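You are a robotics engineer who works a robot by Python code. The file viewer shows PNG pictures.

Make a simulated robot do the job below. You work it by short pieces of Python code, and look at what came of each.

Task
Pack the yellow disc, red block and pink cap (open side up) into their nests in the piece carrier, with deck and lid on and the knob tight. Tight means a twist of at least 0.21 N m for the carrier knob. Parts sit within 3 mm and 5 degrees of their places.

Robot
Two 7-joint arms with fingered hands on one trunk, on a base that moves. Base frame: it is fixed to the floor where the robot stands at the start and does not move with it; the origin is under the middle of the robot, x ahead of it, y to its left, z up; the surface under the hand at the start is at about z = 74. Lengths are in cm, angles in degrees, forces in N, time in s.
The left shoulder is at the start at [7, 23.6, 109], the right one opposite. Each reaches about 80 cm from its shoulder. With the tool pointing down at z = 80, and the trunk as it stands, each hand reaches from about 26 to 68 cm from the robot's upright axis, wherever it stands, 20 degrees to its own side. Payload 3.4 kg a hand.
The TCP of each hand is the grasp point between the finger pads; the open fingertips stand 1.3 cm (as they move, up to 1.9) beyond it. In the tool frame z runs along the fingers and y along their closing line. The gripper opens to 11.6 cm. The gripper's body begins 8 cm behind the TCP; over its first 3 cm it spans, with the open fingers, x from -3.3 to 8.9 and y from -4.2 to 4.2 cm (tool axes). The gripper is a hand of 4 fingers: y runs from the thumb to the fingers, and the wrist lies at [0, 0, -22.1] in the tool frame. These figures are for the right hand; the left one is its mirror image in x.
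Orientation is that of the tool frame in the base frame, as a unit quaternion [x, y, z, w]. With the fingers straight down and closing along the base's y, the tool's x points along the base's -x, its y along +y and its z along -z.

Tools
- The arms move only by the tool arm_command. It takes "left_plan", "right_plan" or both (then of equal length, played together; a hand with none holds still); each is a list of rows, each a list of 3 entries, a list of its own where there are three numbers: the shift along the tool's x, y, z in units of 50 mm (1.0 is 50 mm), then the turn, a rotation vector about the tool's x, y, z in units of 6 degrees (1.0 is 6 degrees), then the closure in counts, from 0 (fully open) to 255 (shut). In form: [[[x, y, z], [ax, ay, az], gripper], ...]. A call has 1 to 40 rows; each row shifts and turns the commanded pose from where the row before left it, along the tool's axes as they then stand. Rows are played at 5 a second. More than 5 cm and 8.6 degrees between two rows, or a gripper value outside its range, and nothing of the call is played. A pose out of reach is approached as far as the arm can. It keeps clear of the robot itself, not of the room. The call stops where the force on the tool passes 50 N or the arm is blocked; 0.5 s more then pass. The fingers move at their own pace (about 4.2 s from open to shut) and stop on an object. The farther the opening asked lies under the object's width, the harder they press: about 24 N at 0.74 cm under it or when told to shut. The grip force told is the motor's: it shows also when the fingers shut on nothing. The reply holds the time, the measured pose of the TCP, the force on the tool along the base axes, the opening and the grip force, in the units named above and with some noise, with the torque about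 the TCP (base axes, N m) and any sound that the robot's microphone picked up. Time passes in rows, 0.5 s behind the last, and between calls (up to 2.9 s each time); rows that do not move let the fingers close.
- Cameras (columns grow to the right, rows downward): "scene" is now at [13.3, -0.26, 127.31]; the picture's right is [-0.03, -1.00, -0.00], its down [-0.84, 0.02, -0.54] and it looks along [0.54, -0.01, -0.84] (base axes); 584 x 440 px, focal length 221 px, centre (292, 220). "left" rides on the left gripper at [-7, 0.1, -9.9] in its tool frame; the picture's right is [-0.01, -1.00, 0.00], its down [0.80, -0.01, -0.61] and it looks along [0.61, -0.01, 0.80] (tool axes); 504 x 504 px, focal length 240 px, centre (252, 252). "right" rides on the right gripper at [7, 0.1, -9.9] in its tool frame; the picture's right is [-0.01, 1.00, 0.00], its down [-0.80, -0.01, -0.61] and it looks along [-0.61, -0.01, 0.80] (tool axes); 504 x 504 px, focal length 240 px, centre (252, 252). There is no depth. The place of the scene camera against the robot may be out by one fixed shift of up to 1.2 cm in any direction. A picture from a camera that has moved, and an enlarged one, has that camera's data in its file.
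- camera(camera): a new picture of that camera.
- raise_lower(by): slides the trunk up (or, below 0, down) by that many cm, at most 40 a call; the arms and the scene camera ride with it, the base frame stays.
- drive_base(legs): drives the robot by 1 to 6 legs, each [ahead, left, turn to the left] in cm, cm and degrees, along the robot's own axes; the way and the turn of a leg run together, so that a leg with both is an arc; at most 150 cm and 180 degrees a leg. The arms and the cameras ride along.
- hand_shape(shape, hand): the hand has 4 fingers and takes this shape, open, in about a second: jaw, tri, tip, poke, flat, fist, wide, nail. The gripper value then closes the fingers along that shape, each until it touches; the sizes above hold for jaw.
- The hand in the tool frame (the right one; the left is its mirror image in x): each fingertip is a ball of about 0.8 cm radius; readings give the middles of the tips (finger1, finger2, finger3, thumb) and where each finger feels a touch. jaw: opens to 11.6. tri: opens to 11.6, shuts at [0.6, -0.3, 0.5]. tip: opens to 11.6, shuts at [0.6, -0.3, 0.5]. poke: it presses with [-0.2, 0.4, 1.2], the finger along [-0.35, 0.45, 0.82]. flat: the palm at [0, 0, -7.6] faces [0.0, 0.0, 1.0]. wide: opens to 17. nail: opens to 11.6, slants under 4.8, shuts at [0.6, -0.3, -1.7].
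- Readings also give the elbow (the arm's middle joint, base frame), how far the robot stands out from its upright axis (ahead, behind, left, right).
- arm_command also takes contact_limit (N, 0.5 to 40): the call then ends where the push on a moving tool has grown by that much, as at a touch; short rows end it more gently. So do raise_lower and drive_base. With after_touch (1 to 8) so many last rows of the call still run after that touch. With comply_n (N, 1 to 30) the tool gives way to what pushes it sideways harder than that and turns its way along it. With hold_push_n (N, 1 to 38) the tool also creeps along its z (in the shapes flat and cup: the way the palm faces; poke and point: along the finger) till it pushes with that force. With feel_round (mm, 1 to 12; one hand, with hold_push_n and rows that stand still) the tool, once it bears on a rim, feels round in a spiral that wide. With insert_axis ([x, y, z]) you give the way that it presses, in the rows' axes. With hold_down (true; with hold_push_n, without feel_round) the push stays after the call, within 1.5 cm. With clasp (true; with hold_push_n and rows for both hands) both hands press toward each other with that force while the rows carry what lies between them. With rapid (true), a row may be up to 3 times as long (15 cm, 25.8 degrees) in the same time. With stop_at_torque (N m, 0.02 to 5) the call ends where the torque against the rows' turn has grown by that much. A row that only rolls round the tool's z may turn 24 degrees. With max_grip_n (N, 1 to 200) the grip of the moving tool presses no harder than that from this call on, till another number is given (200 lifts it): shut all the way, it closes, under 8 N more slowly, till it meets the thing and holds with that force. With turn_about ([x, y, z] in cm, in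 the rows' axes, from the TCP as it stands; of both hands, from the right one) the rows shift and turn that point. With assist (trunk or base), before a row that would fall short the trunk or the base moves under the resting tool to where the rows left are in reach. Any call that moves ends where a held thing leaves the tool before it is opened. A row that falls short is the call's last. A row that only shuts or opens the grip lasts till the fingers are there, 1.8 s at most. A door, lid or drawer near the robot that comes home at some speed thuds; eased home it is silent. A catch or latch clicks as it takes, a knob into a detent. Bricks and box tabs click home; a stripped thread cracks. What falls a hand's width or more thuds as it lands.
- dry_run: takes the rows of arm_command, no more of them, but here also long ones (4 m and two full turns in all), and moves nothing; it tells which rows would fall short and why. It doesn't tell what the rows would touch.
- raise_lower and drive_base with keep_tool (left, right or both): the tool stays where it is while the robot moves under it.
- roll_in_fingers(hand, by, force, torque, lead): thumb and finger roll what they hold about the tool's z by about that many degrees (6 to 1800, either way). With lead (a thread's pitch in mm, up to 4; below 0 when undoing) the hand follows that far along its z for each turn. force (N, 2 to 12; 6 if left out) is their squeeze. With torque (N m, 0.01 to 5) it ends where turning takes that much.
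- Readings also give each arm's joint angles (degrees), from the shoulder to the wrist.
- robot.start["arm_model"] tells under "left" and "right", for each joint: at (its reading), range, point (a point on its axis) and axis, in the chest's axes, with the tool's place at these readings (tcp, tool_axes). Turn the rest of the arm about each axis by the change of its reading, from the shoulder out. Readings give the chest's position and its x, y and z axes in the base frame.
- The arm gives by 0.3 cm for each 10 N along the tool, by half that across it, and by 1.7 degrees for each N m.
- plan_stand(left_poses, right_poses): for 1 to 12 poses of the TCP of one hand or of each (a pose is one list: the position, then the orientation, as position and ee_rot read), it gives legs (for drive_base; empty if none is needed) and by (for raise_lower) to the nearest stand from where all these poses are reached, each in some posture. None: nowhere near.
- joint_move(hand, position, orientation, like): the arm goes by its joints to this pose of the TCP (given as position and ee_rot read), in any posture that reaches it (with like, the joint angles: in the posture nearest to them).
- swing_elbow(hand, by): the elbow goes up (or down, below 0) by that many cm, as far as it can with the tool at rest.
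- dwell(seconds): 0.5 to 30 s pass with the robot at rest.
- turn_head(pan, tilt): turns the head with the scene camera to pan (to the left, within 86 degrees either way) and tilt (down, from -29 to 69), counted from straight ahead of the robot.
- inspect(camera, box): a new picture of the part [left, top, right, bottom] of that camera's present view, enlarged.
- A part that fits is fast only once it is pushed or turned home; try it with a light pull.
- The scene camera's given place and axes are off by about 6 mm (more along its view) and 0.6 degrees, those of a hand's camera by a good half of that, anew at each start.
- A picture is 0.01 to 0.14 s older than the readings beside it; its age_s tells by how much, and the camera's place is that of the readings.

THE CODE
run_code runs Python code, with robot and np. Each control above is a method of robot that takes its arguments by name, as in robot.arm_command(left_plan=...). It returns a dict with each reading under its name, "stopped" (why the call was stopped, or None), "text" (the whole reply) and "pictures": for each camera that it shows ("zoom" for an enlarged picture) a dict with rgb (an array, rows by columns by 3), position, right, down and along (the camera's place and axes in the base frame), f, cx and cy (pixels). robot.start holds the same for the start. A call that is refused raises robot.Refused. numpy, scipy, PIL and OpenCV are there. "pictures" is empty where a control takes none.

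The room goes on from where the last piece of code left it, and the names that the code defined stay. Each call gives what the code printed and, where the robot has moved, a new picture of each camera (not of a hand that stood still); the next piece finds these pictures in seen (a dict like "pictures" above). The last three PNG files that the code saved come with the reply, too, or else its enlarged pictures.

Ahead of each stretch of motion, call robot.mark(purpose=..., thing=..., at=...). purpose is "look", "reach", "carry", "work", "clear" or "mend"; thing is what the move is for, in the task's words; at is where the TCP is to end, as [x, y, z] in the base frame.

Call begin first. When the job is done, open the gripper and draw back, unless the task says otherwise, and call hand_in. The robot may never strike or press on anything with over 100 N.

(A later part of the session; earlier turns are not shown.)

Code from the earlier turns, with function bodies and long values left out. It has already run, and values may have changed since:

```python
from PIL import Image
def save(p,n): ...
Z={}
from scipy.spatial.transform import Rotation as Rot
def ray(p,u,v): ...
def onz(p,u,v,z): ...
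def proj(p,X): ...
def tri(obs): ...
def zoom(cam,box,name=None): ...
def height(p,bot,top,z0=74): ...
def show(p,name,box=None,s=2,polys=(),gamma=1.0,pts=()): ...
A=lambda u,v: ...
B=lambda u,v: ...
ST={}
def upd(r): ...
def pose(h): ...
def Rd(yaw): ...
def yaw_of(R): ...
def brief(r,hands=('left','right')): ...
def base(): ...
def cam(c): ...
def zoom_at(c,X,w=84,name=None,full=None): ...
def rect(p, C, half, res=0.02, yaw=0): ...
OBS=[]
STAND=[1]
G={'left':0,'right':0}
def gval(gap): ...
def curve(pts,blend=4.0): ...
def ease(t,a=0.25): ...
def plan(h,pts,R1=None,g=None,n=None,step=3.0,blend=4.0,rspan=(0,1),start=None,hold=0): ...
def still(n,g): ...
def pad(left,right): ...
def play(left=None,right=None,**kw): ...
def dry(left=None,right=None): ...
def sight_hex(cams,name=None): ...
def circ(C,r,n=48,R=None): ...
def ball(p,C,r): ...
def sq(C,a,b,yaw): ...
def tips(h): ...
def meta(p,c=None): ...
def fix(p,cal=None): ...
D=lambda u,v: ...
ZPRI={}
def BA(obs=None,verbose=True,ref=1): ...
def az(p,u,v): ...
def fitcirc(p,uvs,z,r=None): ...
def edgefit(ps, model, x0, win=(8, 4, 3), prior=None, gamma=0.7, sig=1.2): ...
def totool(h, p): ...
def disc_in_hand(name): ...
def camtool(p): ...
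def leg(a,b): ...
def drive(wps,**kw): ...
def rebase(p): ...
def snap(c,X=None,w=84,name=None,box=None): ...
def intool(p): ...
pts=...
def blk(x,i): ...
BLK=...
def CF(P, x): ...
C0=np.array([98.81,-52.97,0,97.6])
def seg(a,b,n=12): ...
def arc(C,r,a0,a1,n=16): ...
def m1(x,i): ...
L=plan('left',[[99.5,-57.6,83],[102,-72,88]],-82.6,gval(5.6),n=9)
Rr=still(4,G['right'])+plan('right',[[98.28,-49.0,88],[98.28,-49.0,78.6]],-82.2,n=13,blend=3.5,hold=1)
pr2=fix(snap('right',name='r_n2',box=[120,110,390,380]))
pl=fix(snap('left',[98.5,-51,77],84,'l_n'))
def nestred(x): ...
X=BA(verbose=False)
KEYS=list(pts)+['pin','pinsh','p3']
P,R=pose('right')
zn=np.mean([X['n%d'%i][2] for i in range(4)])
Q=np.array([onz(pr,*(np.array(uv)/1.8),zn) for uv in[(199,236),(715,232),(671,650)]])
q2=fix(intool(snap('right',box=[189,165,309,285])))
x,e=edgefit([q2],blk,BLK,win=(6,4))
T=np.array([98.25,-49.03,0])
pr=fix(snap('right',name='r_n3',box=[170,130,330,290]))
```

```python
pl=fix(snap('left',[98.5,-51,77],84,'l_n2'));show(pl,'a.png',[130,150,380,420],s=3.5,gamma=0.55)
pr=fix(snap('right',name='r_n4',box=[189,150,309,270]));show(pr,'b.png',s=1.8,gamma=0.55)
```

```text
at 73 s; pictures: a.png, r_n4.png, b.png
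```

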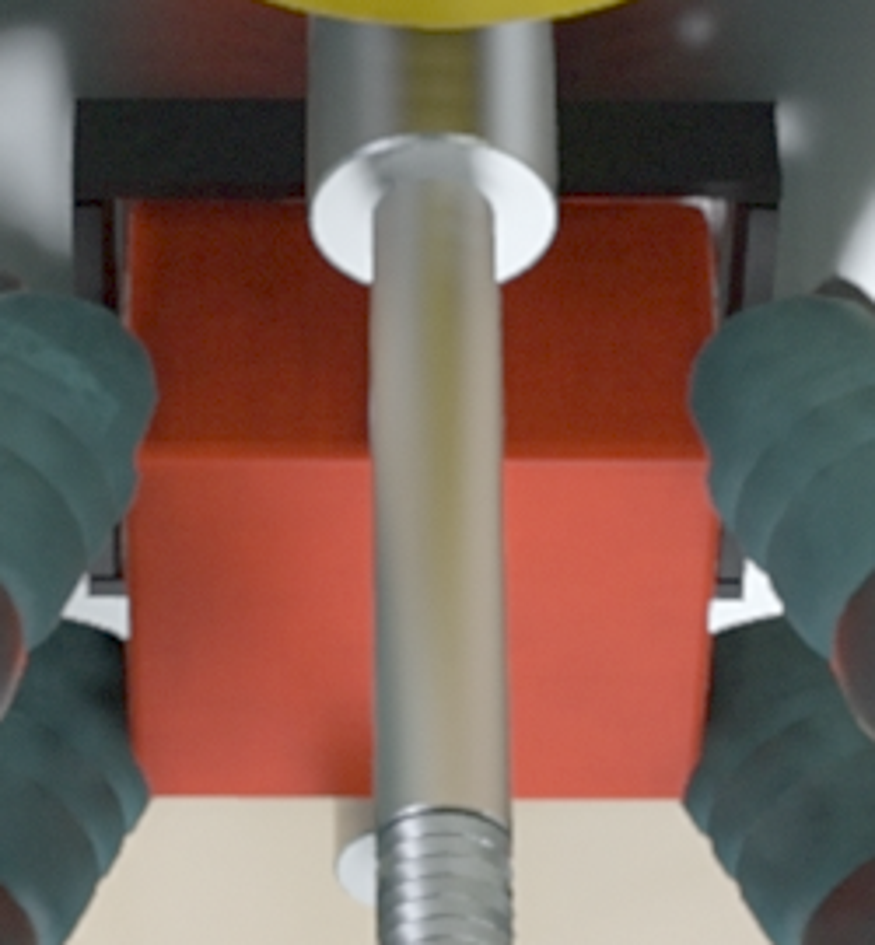

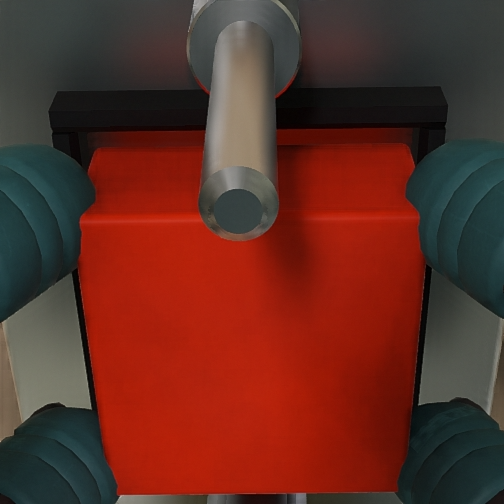

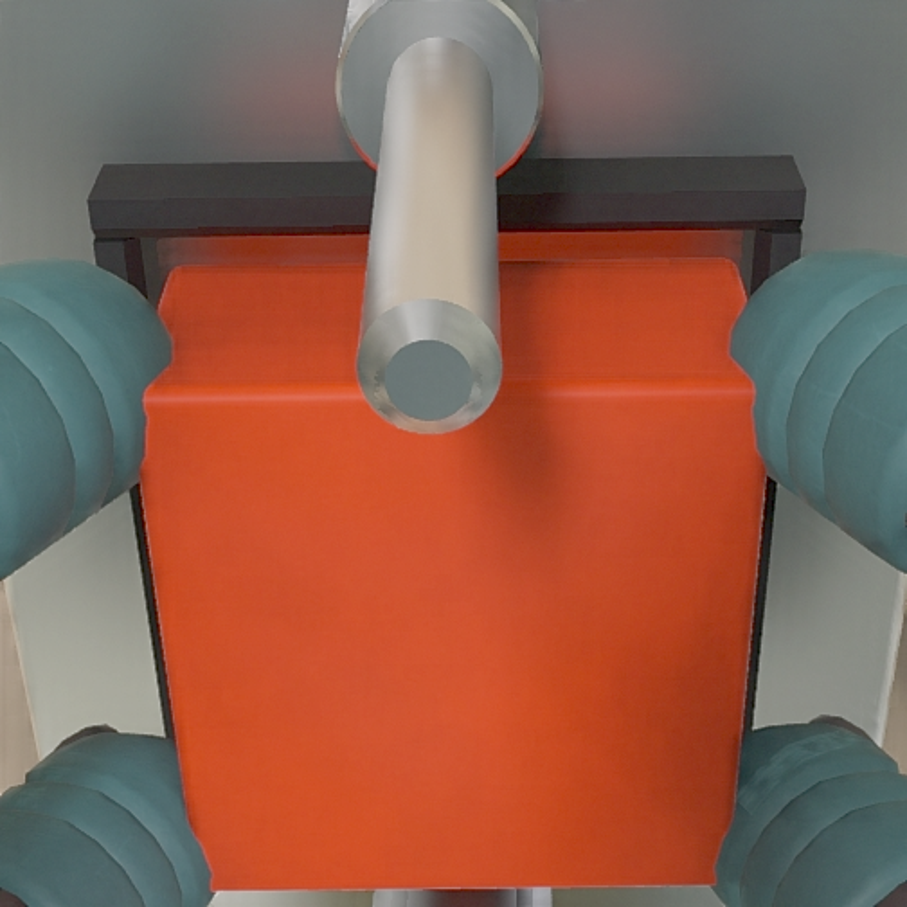

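```python
P,R=pose('right'); d=np.array([-0.08,0.09,0])
r=play(right=plan('right',[P+d],n=2)+plan('right',[P+d+[0,0,-1.0]],n=5,start=(P+d,R),hold=1),contact_limit=5)
if pose('right')[0][2]<77.55:
    robot.mark(purpose='clear',thing='red block',at=[97.4,-35.6,89])
    r=play(right=still(4,gval(5.0)))
pr=fix(snap('right',name='r_n3',box=[170,130,330,290]));show(pr,'a.png',s=1.6,gamma=0.55)
```

```text
t 74.2 stopped stopped in row 6 (right hand): the force on the tool changed by as much as was asked; the commanded pose now lies on the row's line, as far along as the tool got base [141.23, -48.53, -173.0] chest [141.0, -48.84, 109.25]
  >> right joints allow a turn about the tool's z of: [100.0, -240.0]
  >> stopped in row 6 (right hand): the force on the tool changed by as much as was asked; the commanded pose now lies on the row's line, as far along as the tool got
  right [ 98.29 -48.97  77.95] yaw -82.3 zax [0.32 0.02] F [-0.1, 1.1, -0.6] T [0.03, 0.03, -0.01] gap 3.64 grip 12.2
    tips [[1.93, 2.42, 0.39], [-1.93, 2.55, 0.4], [-1.92, -2.53, 0.38], [1.86, -2.45, 0.42]] q [72.2, 27.2, -85.9, 101.2, -106.2, 89.0, 73.1]
     right_touch [[1.81, 1.99, 0.43], [-1.93, 2.03, 0.43], [-1.83, -2.0, 0.4], [1.94, -1.96, 0.4]]
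at 74 s; pictures: scene, r_n3.png, a.png
```

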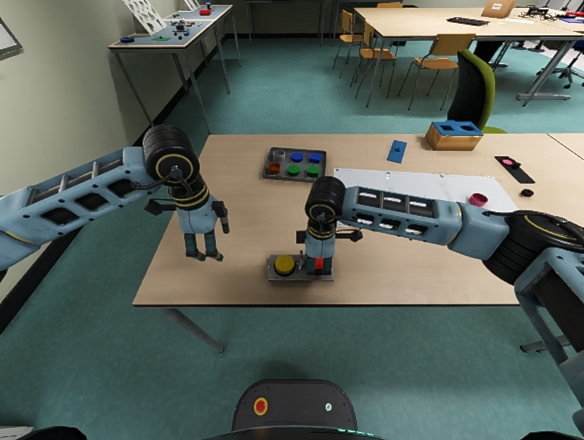

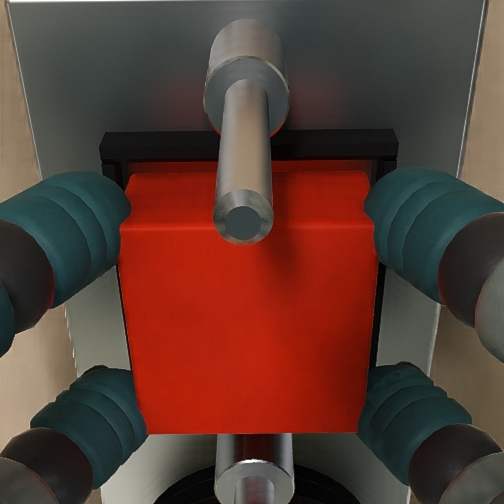

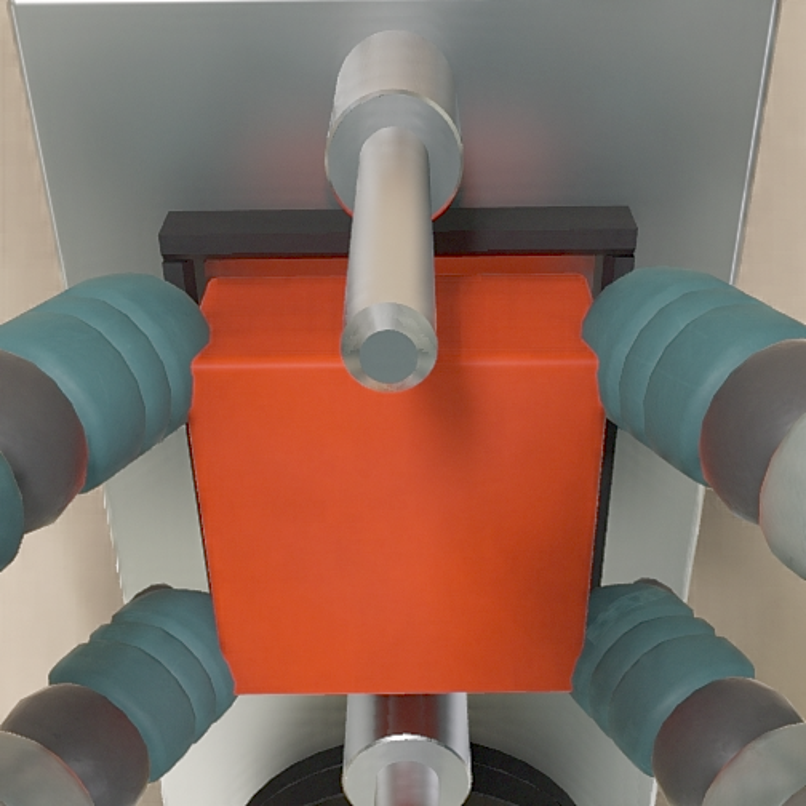

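```python
P,R=pose('right'); d=np.array([-0.02,0.12,0.03])
r=play(right=plan('right',[P+d],n=2)+plan('right',[P+d+[0,0,-1.0]],n=5,start=(P+d,R),hold=1),contact_limit=6,comply_n=2.5)
if pose('right')[0][2]<77.55:
    robot.mark(purpose='clear',thing='red block',at=[97.4,-35.6,89])
    r=play(right=still(4,gval(5.0)))
pr=fix(snap('right',name='r_n3',box=[170,130,330,290]));show(pr,'a.png',s=1.6,gamma=0.55)
```

```text
t 76.2 stopped stopped in row 8 (right hand): the force on the tool changed by as much as was asked; the commanded pose now lies on the row's line, as far along as the tool got base [141.23, -48.53, -173.0] chest [141.03, -48.84, 109.25]
  >> right joints allow a turn about the tool's z of: [100.0, -240.0]
  >> stopped in row 8 (right hand): the force on the tool changed by as much as was asked; the commanded pose now lies on the row's line, as far along as the tool got
  right [ 98.19 -49.    77.42] yaw -82.3 zax [0.4  0.11] F [0.7, 0.9, 2.9] T [0.02, 0.01, 0.02] gap 3.64 grip 11.9
    tips [[1.93, 2.42, 0.39], [-1.93, 2.55, 0.4], [-1.92, -2.53, 0.38], [1.86, -2.45, 0.42]] q [71.6, 27.1, -86.3, 100.7, -106.7, 88.5, 72.7]
     right_touch [[1.91, 1.94, 0.46], [-1.91, 2.04, 0.42], [-1.94, -1.93, 0.39], [1.93, -2.08, 0.4]]
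t 77.7 stopped None base [141.23, -48.53, -173.0] chest [141.0, -48.86, 109.26]
  >> right joints allow a turn about the tool's z of: [100.0, -240.0]
  right [ 98.26 -48.89  77.31] yaw -82.3 zax [0.4  0.11] F [-0.6, -0.2, 0.2] T [0.01, 0.01, 0.02] gap 4.98 grip 0.1
    tips [[1.84, 3.3, 0.34], [-1.93, 3.35, 0.43], [-1.9, -3.29, 0.49], [1.89, -3.39, 0.53]] q [71.6, 27.3, -86.3, 100.9, -106.8, 88.4, 72.7]
     right_mean force [0.01, -0.11, 0.75]
at 78 s; pictures: scene, right, r_n3.png, a.png
```

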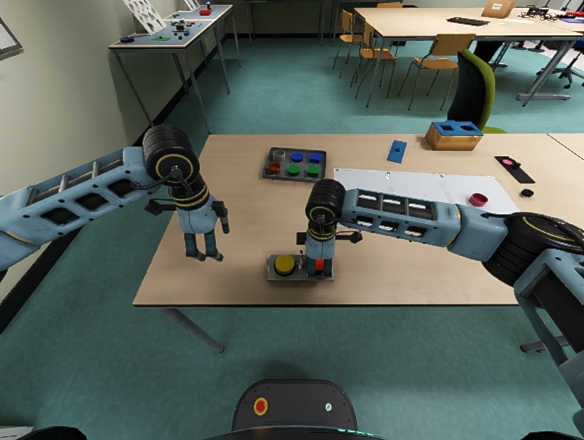

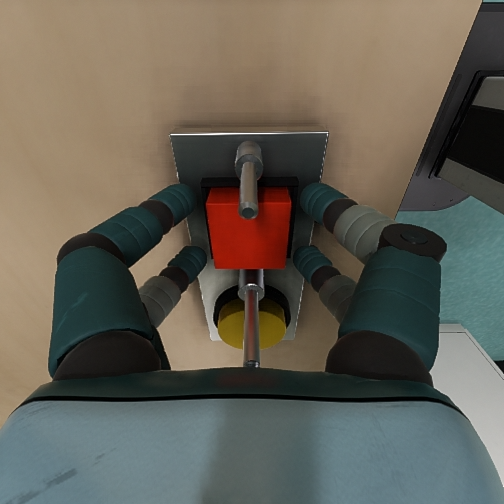

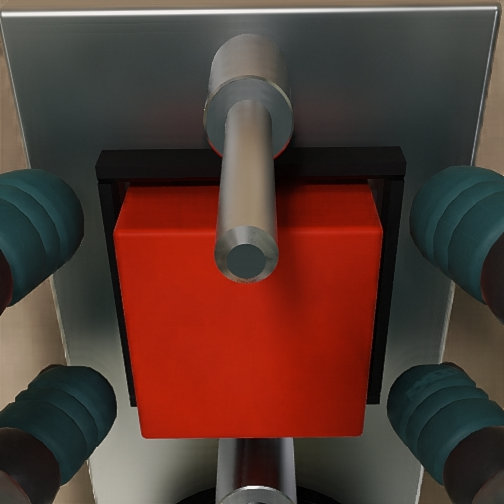

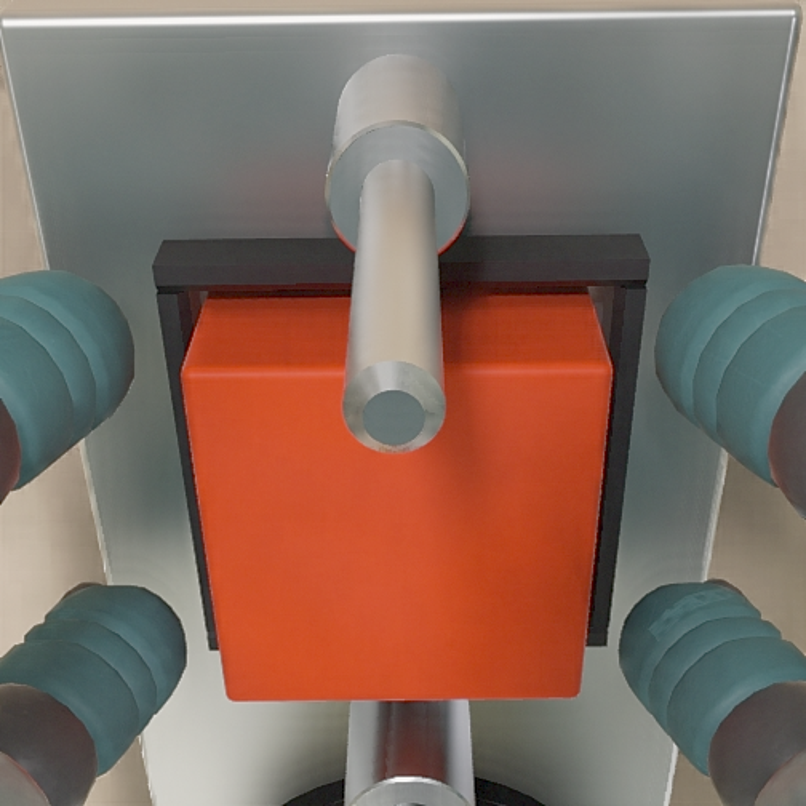

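```python
CAR={k:X[k].copy() for k in KEYS}
r=play(right=plan('right',[[98.26,-48.89,88],[97.4,-35.6,89]],-82.6,gval(4.2),blend=4,n=11))
snap('scene',[99.4,-54,77],84,'s_c2')
robot.mark(purpose='reach',thing='deck and pink cap',at=[45.4,23.6,76.7])
r=drive([[107,15,187.5]])
STAND[0]=3
snap('scene',[45.2,25.5,75],84,'s_deck');snap('scene',[65.5,3.9,75],84,'s_cap');
```

```text
t 80.4 stopped None base [141.23, -48.53, -173.0] chest [141.03, -48.72, 109.29]
  >> right joints allow a turn about the tool's z of: [110.0, -230.0]
  right [ 97.28 -35.54  89.  ] yaw -82.3 zax [ 0.33 -0.14] F [0.5, -0.2, -0.5] T [-0.01, -0.01, 0.0] gap 4.13 grip 0.1
    tips [[1.89, 2.94, 0.47], [-1.9, 2.86, 0.51], [-1.88, -2.91, 0.49], [1.95, -2.92, 0.52]] q [78.6, 53.4, -73.6, 116.9, -92.7, 99.3, 61.9]
legs [[25.9, -67.3, 0.5]]
t 84.7 stopped None base [107.26, 14.35, -172.2] chest [106.81, 13.98, 109.35]
  left [67.94 -9.71 87.87] yaw -82.1 zax [-0.17  0.15] F [-0.4, -0.2, 0.1] T [0.02, 0.01, -0.01] gap 5.53 grip 0.1
    tips [[-1.88, 3.63, 0.42], [1.92, 3.58, 0.46], [1.89, -3.61, 0.48], [-1.95, -3.63, 0.57]] q [73.7, 51.9, -70.0, 117.2, -96.0, 100.5, 63.1]
  right [63.06 26.71 89.06] yaw -81.7 zax [ 0.26 -0.22] F [-0.1, 0.0, -0.1] T [-0.04, -0.01, -0.02] gap 4.13 grip 0.0
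    tips [[1.89, 2.94, 0.47], [-1.9, 2.86, 0.51], [-1.88, -2.91, 0.49], [1.95, -2.92, 0.52]] q [78.6, 53.2, -73.6, 116.8, -92.7, 99.4, 61.9]
at 85 s; pictures: scene, right, left, s_c2.png, s_deck.png, s_cap.png
```

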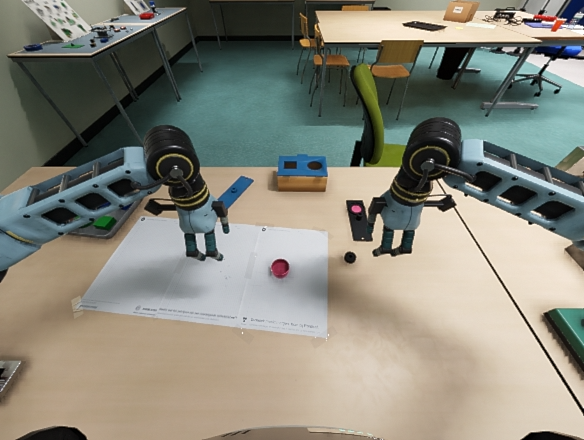

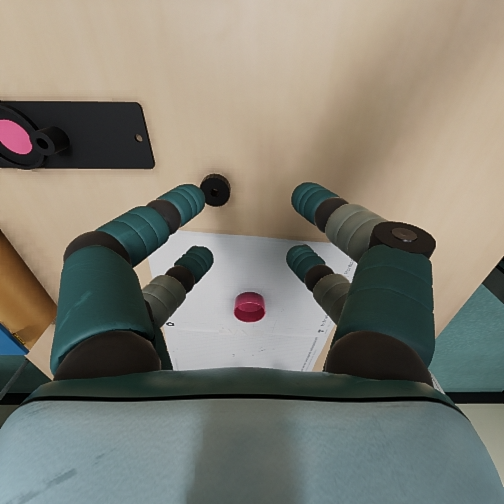

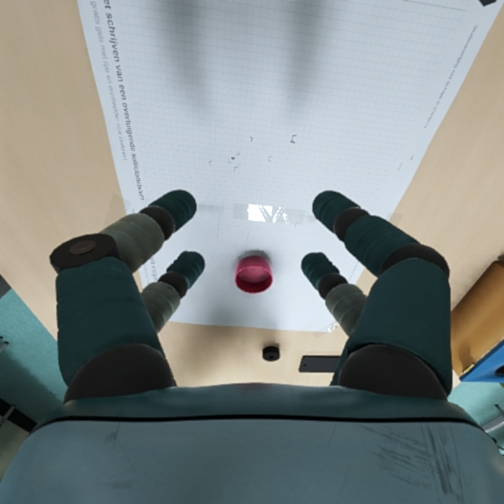

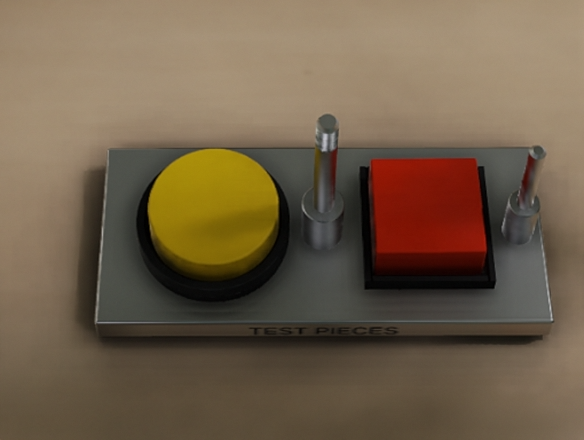

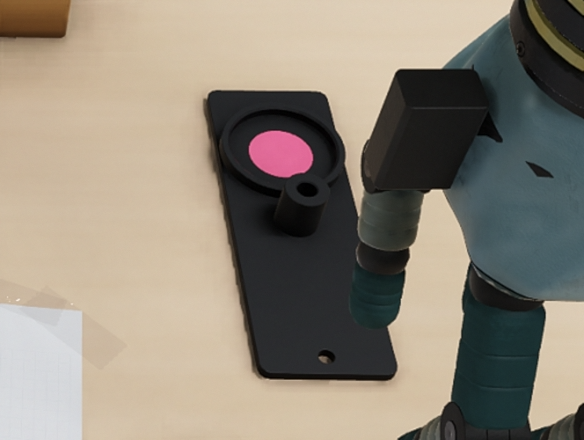

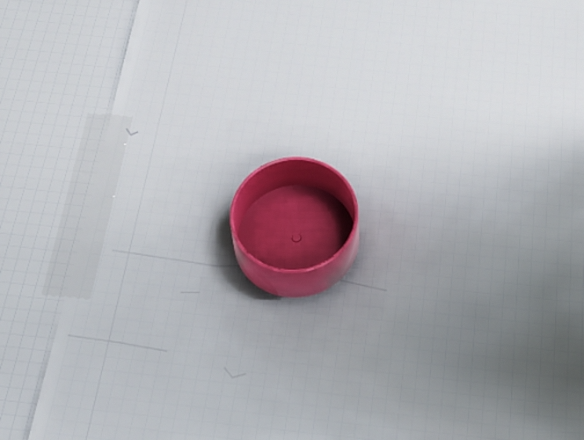

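```python
p=snap('right',name='r_deck',box=[0,55,165,220]);show(p,'a.png',s=2,gamma=0.5)
p=snap('right',[65.5,3.9,75],84,'r_cap');p2=snap('left',[65.5,3.9,75],84,'l_cap2');p3=snap('right',name='r_knob',box=[174,148,258,232])
Image.fromarray(np.hstack([p['rgb'],p2['rgb']]).astype('uint8')).save('b.png');show(p3,'c.png',[130,130,380,380],s=3,gamma=0.5)
show(Z['r_deck'],'a.png',s=2,gamma=0.5)
```

```text
at 85 s; pictures: b.png, c.png, a.png
```

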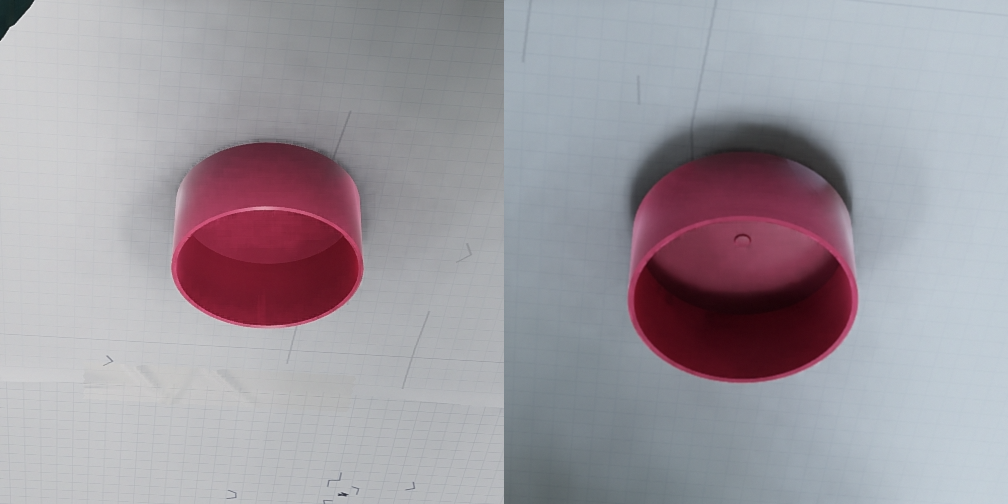

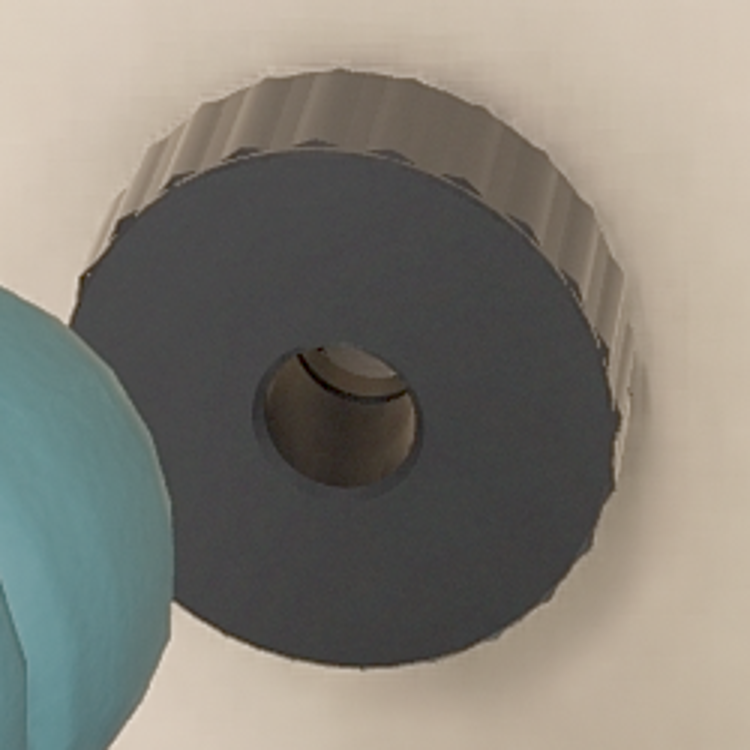

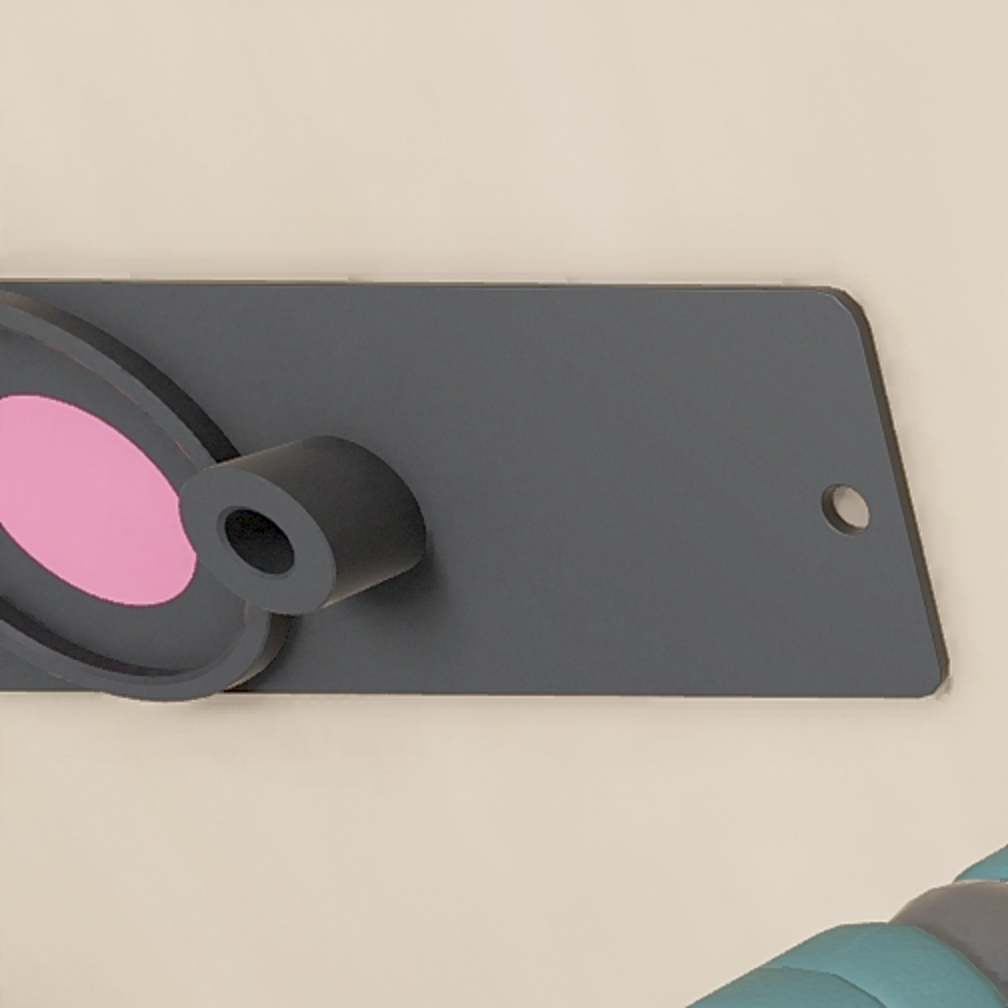

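```python
rd,sd=fix(Z['r_deck']),fix(Z['s_deck'])
print('boss',tri([(rd,257/2,540/2),(sd,307,190)]),'hole',tri([(rd,845/2,510/2),(sd,326,357)]))
ps=[fix(Z[n]) for n in('r_cap','l_cap2','s_cap')]
c,_=tri([(ps[0],267,268),(ps[1],239,301),(ps[2],294,214)]);print(c,_)
x,e=edgefit(ps,lambda x,i:[circ(x[:3],x[3])],[*c,2.42],win=(8,4));print('cap',x,e);CAP=x
print('cap h',height(ps[0],(268,142),(267,206),74.1),height(ps[1],(238,151),(238,215),74.1))
print('boss h',height(rd,(325/2,436/2),(215/2,464/2),74.45))
print([onz(rd,*(np.array(uv)/2),74.45) for uv in [(0,284),(820,292),(250,692),(920,697)]],onz(rd,845/2,510/2,74.45))
rk=fix(Z['r_knob']);K=lambda u,v:(130+u/3,130+v/3)
print('knob h',height(rk,K(340,68),K(313,141),74.1),fitcirc(rk,[K(318,151),K(616,440),K(365,667),K(75,345)],75.7),fitcirc(rk,[K(252,410),K(426,424),K(338,333),K(345,498)],75.7))
```

```text
boss (array([44.5 , 25.95, 76.43]), array([0.04, 0.04])) hole (array([52.14, 26.85, 74.25]), array([0.06, 0.06]))
[65.75  4.21 76.03] [0.06 0.03 0.05]
cap [65.71  4.23 76.09  2.33] 0.9680149603322289
cap h (np.float64(2.0824861116934272), array([65.49,  6.82, 74.1 ]), array([-0.01, -0.  ])) (np.float64(2.069496482419524), array([66.11,  1.75, 74.1 ]), array([0.02, 0.  ]))
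boss h (np.float64(2.278068935123443), array([44.62, 26.99, 74.45]), array([-0.02,  0.06]))
[array([40.74, 28.47, 74.45]), array([52.38, 29.89, 74.45]), array([41.92, 22.74, 74.45]), array([53.07, 24.1 , 74.45])] [52.28 26.94 74.45]
knob h (np.float64(1.1748865218485776), array([59.57, 24.37, 74.1 ]), array([-0.01,  0.  ])) (array([59.84, 22.91, 75.7 ]), np.float64(1.5755205926028764), np.float64(0.009561303397621623)) (array([59.81, 22.92, 75.7 ]), np.float64(0.5043002786683689), np.float64(0.0035804923412019463))
at 85 s; pictures: none, as the robot has not moved
```

```python
def tcp_for(X,yaw,off): return np.array(X,float)-Rd(yaw).apply(off)
T=tcp_for([44.5,25.95,78.2],-83.1,[1.9,0,0])
Rr=plan('right',[T+[1,0.1,5],T],-83.1,gval(3.2),n=10,hold=1)
L=plan('left',[[65.8,3.6,83],[65.73,4.22,78]],-82.1,gval(5.5),n=10,hold=1)
d=dry(L,Rr)
if 'every row' in d['text']:
    r=play(L,Rr)
    pr=fix(snap('right',name='r_d1',box=[90,20,410,340])); pr2=fix(snap('right',name='r_d2',box=[189,125,309,245]))
    pl=fix(snap('left',name='l_c1',box=[184,140,324,280]))
    show(pr,'a.png',s=2,gamma=0.5);show(pr2,'b.png',s=1.8,gamma=0.5,polys=[circ([44.5,25.95,76.5],0.97)]+[ball(pr2,t,0.8) for t in tips('right')]);show(pl,'c.png',s=1.5,gamma=0.7,polys=[circ([65.73,4.22,76.05],2.42)])
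```

```text
dry: every row is in reach
left fingertips at the last pose, as now bent (base frame): [[69.6, 2.8, 77.6], [69.1, 6.6, 77.5], [61.9, 5.6, 77.5], [62.4, 1.8, 77.5]]
right fingertips at the last pose, as now bent (base frame): [[47.4, 26.2, 77.7], [47.8, 22.4, 77.7], [42.1, 21.7, 77.7], [41.6, 25.5, 77.7]]
t 87.1 stopped None base [107.26, 14.35, -172.2] chest [106.89, 13.93, 109.25]
  >> left joints allow a turn about the tool's z of: [250.0, -110.0]
  >> right joints allow a turn about the tool's z of: [140.0, -200.0]
  left [65.86  4.13 77.92] yaw -82.1 zax [-0.16 -0.01] F [0.8, 0.3, -0.1] T [0.02, 0.01, -0.01] gap 5.58 grip 0.0
    tips [[-1.88, 3.63, 0.42], [1.92, 3.58, 0.46], [1.89, -3.61, 0.48], [-1.95, -3.63, 0.57]] q [67.7, 25.1, -81.4, 101.6, -110.2, 92.7, 74.7]
  right [44.64 23.92 78.34] yaw -83.1 zax [-0.16 -0.01] F [-0.3, -0.9, 0.0] T [0.01, -0.01, 0.01] gap 3.16 grip 0.0
    tips [[1.92, 2.39, 0.44], [-1.93, 2.46, 0.55], [-1.91, -2.35, 0.5], [1.91, -2.45, 0.51]] q [75.9, 22.2, -79.7, 53.6, -103.5, 85.9, 31.6]
at 87 s; pictures: scene, right, left, a.png, b.png, c.png
```

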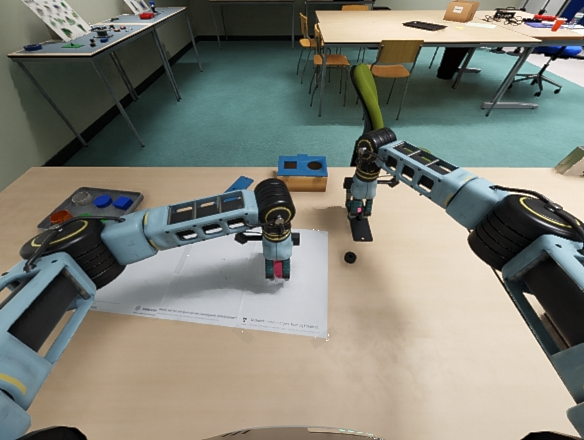

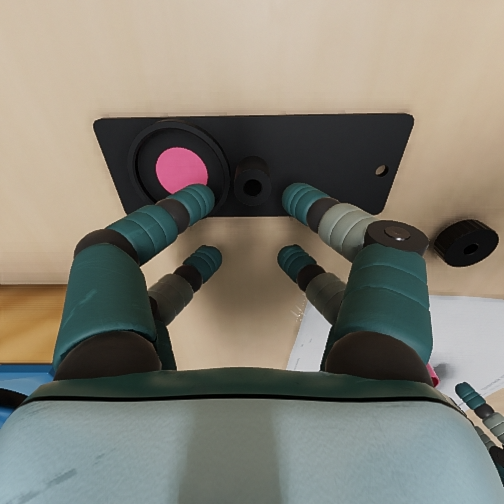

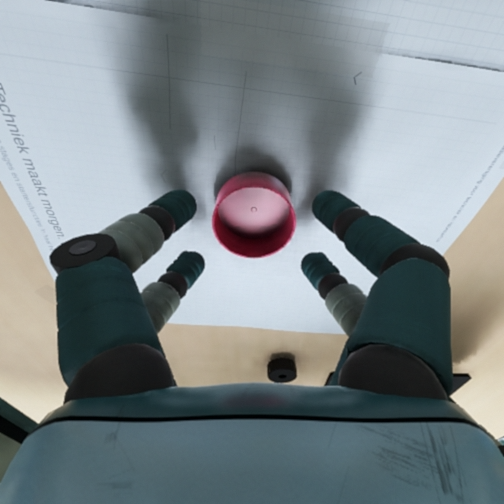

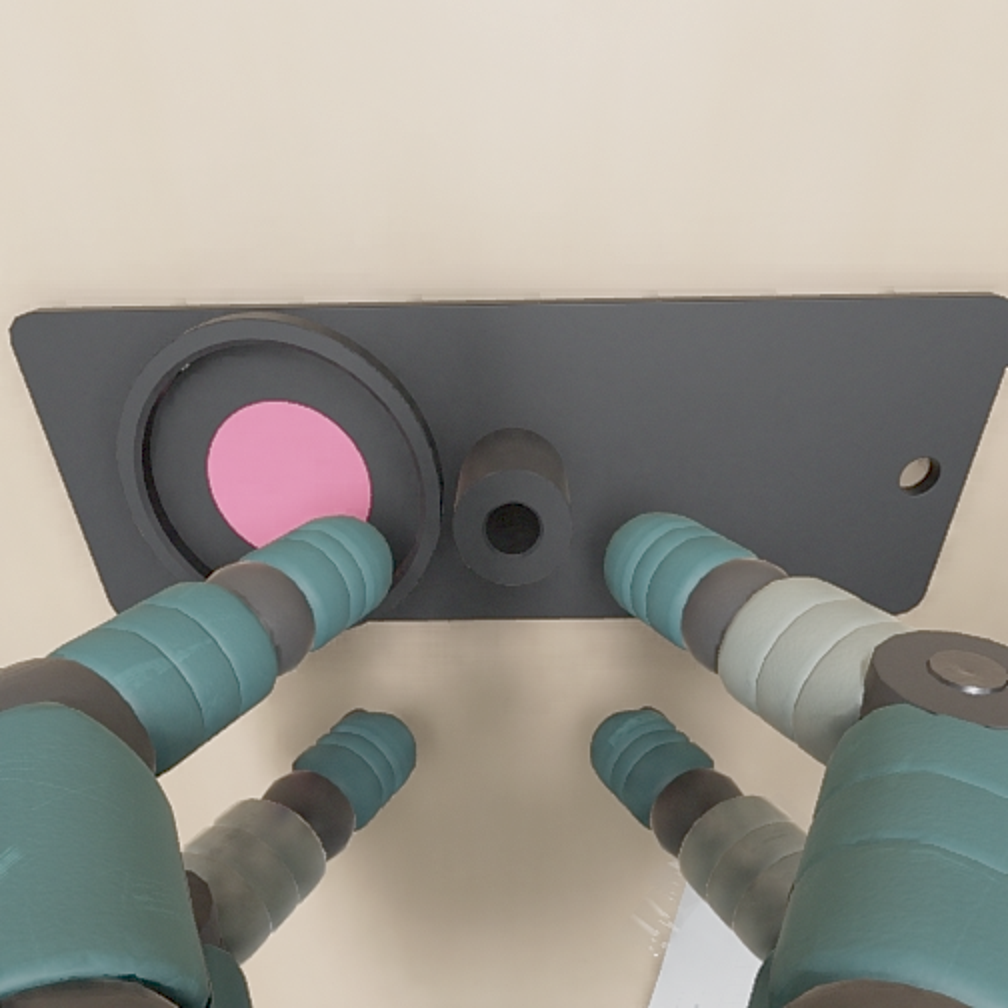

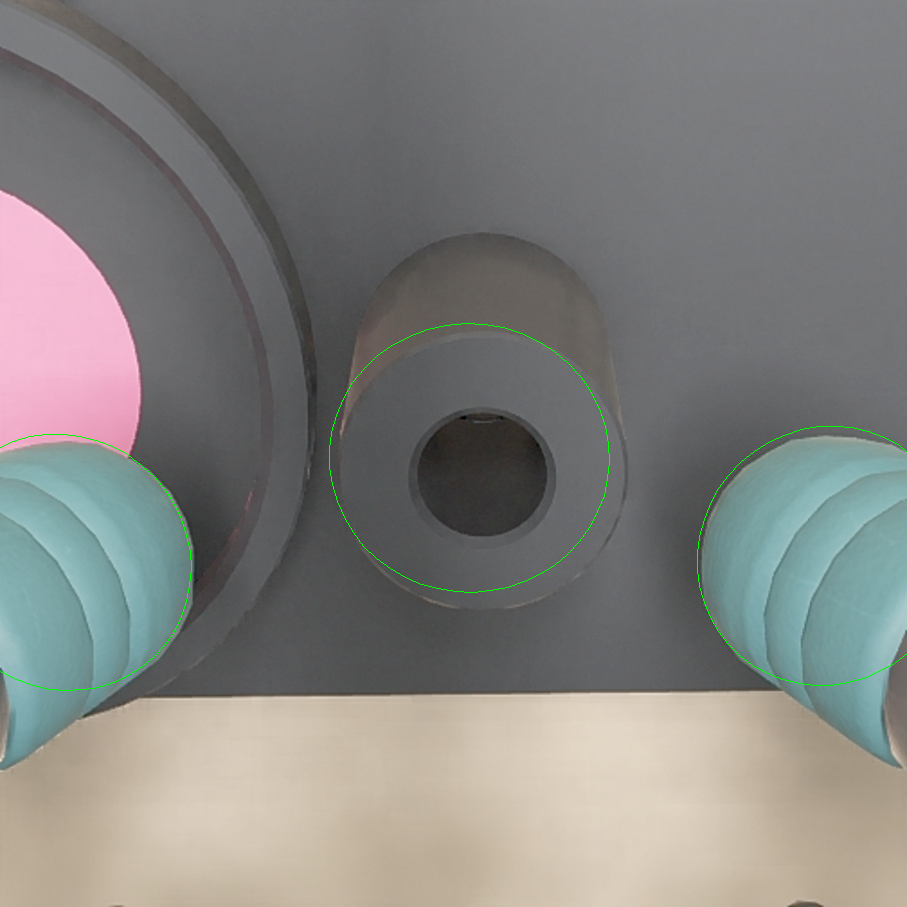

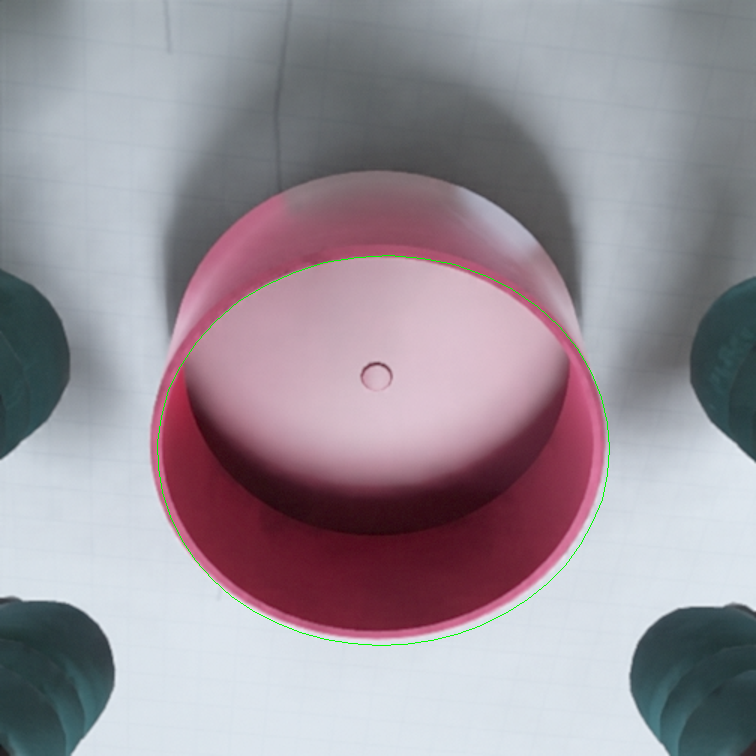

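```python
Bz,e=tri([(rd,257/2,540/2),(pr2,482.5/1.8,477/1.8)]);print('boss',Bz,e)
H,e=tri([(rd,845/2,510/2),(pr,920/2,476/2)]);print('hole',H,e,np.linalg.norm((H-Bz)[:2]),np.degrees(np.arctan2(*(H-Bz)[1::-1])))
print(height(pr2,(483/1.8,233/1.8),(483/1.8,331/1.8),H[2]))
print('pink',fitcirc(pr,[(207/2,465/2),(275/2,401/2),(372/2,492/2),(245/2,537/2)],H[2]))
Cc,rr,e=fitcirc(pl,[(150/1.5,440/1.5),(607/1.5,447/1.5),(378/1.5,638/1.5),(379/1.5,244/1.5)],76.1);print('cap',Cc,rr,e)
print(tri([(pl,376.5/1.5,376/1.5),(fix(Z['l_cap2']),238,240)]))
B1=onz(pr2,482.5/1.8,477/1.8,Bz[2])
robot.mark(purpose='reach',thing='deck and pink cap',at=tcp_for([B1[0],B1[1],76.25],-83.1,[1.9,0,0]).tolist())
T=tcp_for([B1[0],B1[1],Bz[2]-0.3],-83.1,[1.87,0,0]);print(T)
r=play(left=plan('left',[[Cc[0],Cc[1],75.7]],n=4,hold=1),right=plan('right',[T],n=4,hold=1),contact_limit=5)
pr2=fix(snap('right',name='r_d2',box=[189,145,309,265])); pl=fix(snap('left',name='l_c1',box=[184,160,324,300]))
q=fix(intool(Z['r_d2']))
show(q,'b.png',s=1.8,gamma=0.5,polys=[circ([1.9,0,-0.3],1.0),circ([1.9,0,1.9],1.0)]+[ball(q,t,0.8) for t in ST['right_fingertips']])
q=fix(intool(Z['l_c1']))
show(q,'c.png',s=1.5,gamma=0.7,polys=[circ([0,0,-0.4],2.44)]+[ball(q,t,0.8) for t in ST['left_fingertips']])
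```

```text
boss [44.6  25.94 76.53] [0.06 0.06]
hole [52.21 26.86 74.29] [0.04 0.04] 7.662736274442871 6.870488729980399
(np.float64(2.21611904160018), array([44.49, 26.88, 74.29]), array([0., 0.]))
pink (array([40.38, 25.38, 74.29]), np.float64(1.5333522905297834), np.float64(0.022054480360436113))
cap [65.81  4.08 76.1 ] 2.4169787310002464 0.007475180040711127
(array([65.81,  3.9 , 74.49]), array([0.03, 0.03]))
[44.82 24.02 76.23]
t 88.7 stopped None base [107.26, 14.35, -172.2] chest [106.9, 13.93, 109.25]
  >> left joints allow a turn about the tool's z of: [250.0, -120.0]
  >> right joints allow a turn about the tool's z of: [140.0, -200.0]
  left [65.71  4.29 75.82] yaw -82.1 zax [-0.17  0.15] F [1.3, -0.4, 0.5] T [0.02, -0.03, 0.0] gap 5.58 grip 0.0
    tips [[-1.88, 3.63, 0.42], [1.92, 3.58, 0.46], [1.89, -3.61, 0.48], [-1.95, -3.63, 0.57]] q [65.8, 24.8, -83.1, 99.8, -112.4, 90.1, 73.8]
  right [45.03 24.08 76.22] yaw -83.1 zax [-0.16 -0.01] F [0.1, -0.1, 0.3] T [0.03, 0.03, 0.0] gap 3.16 grip 0.1
    tips [[1.92, 2.39, 0.44], [-1.93, 2.46, 0.55], [-1.91, -2.35, 0.5], [1.91, -2.45, 0.51]] q [74.0, 21.9, -80.4, 52.8, -104.2, 83.5, 31.3]
at 89 s; pictures: scene, right, left, l_c1.png, b.png, c.png
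```

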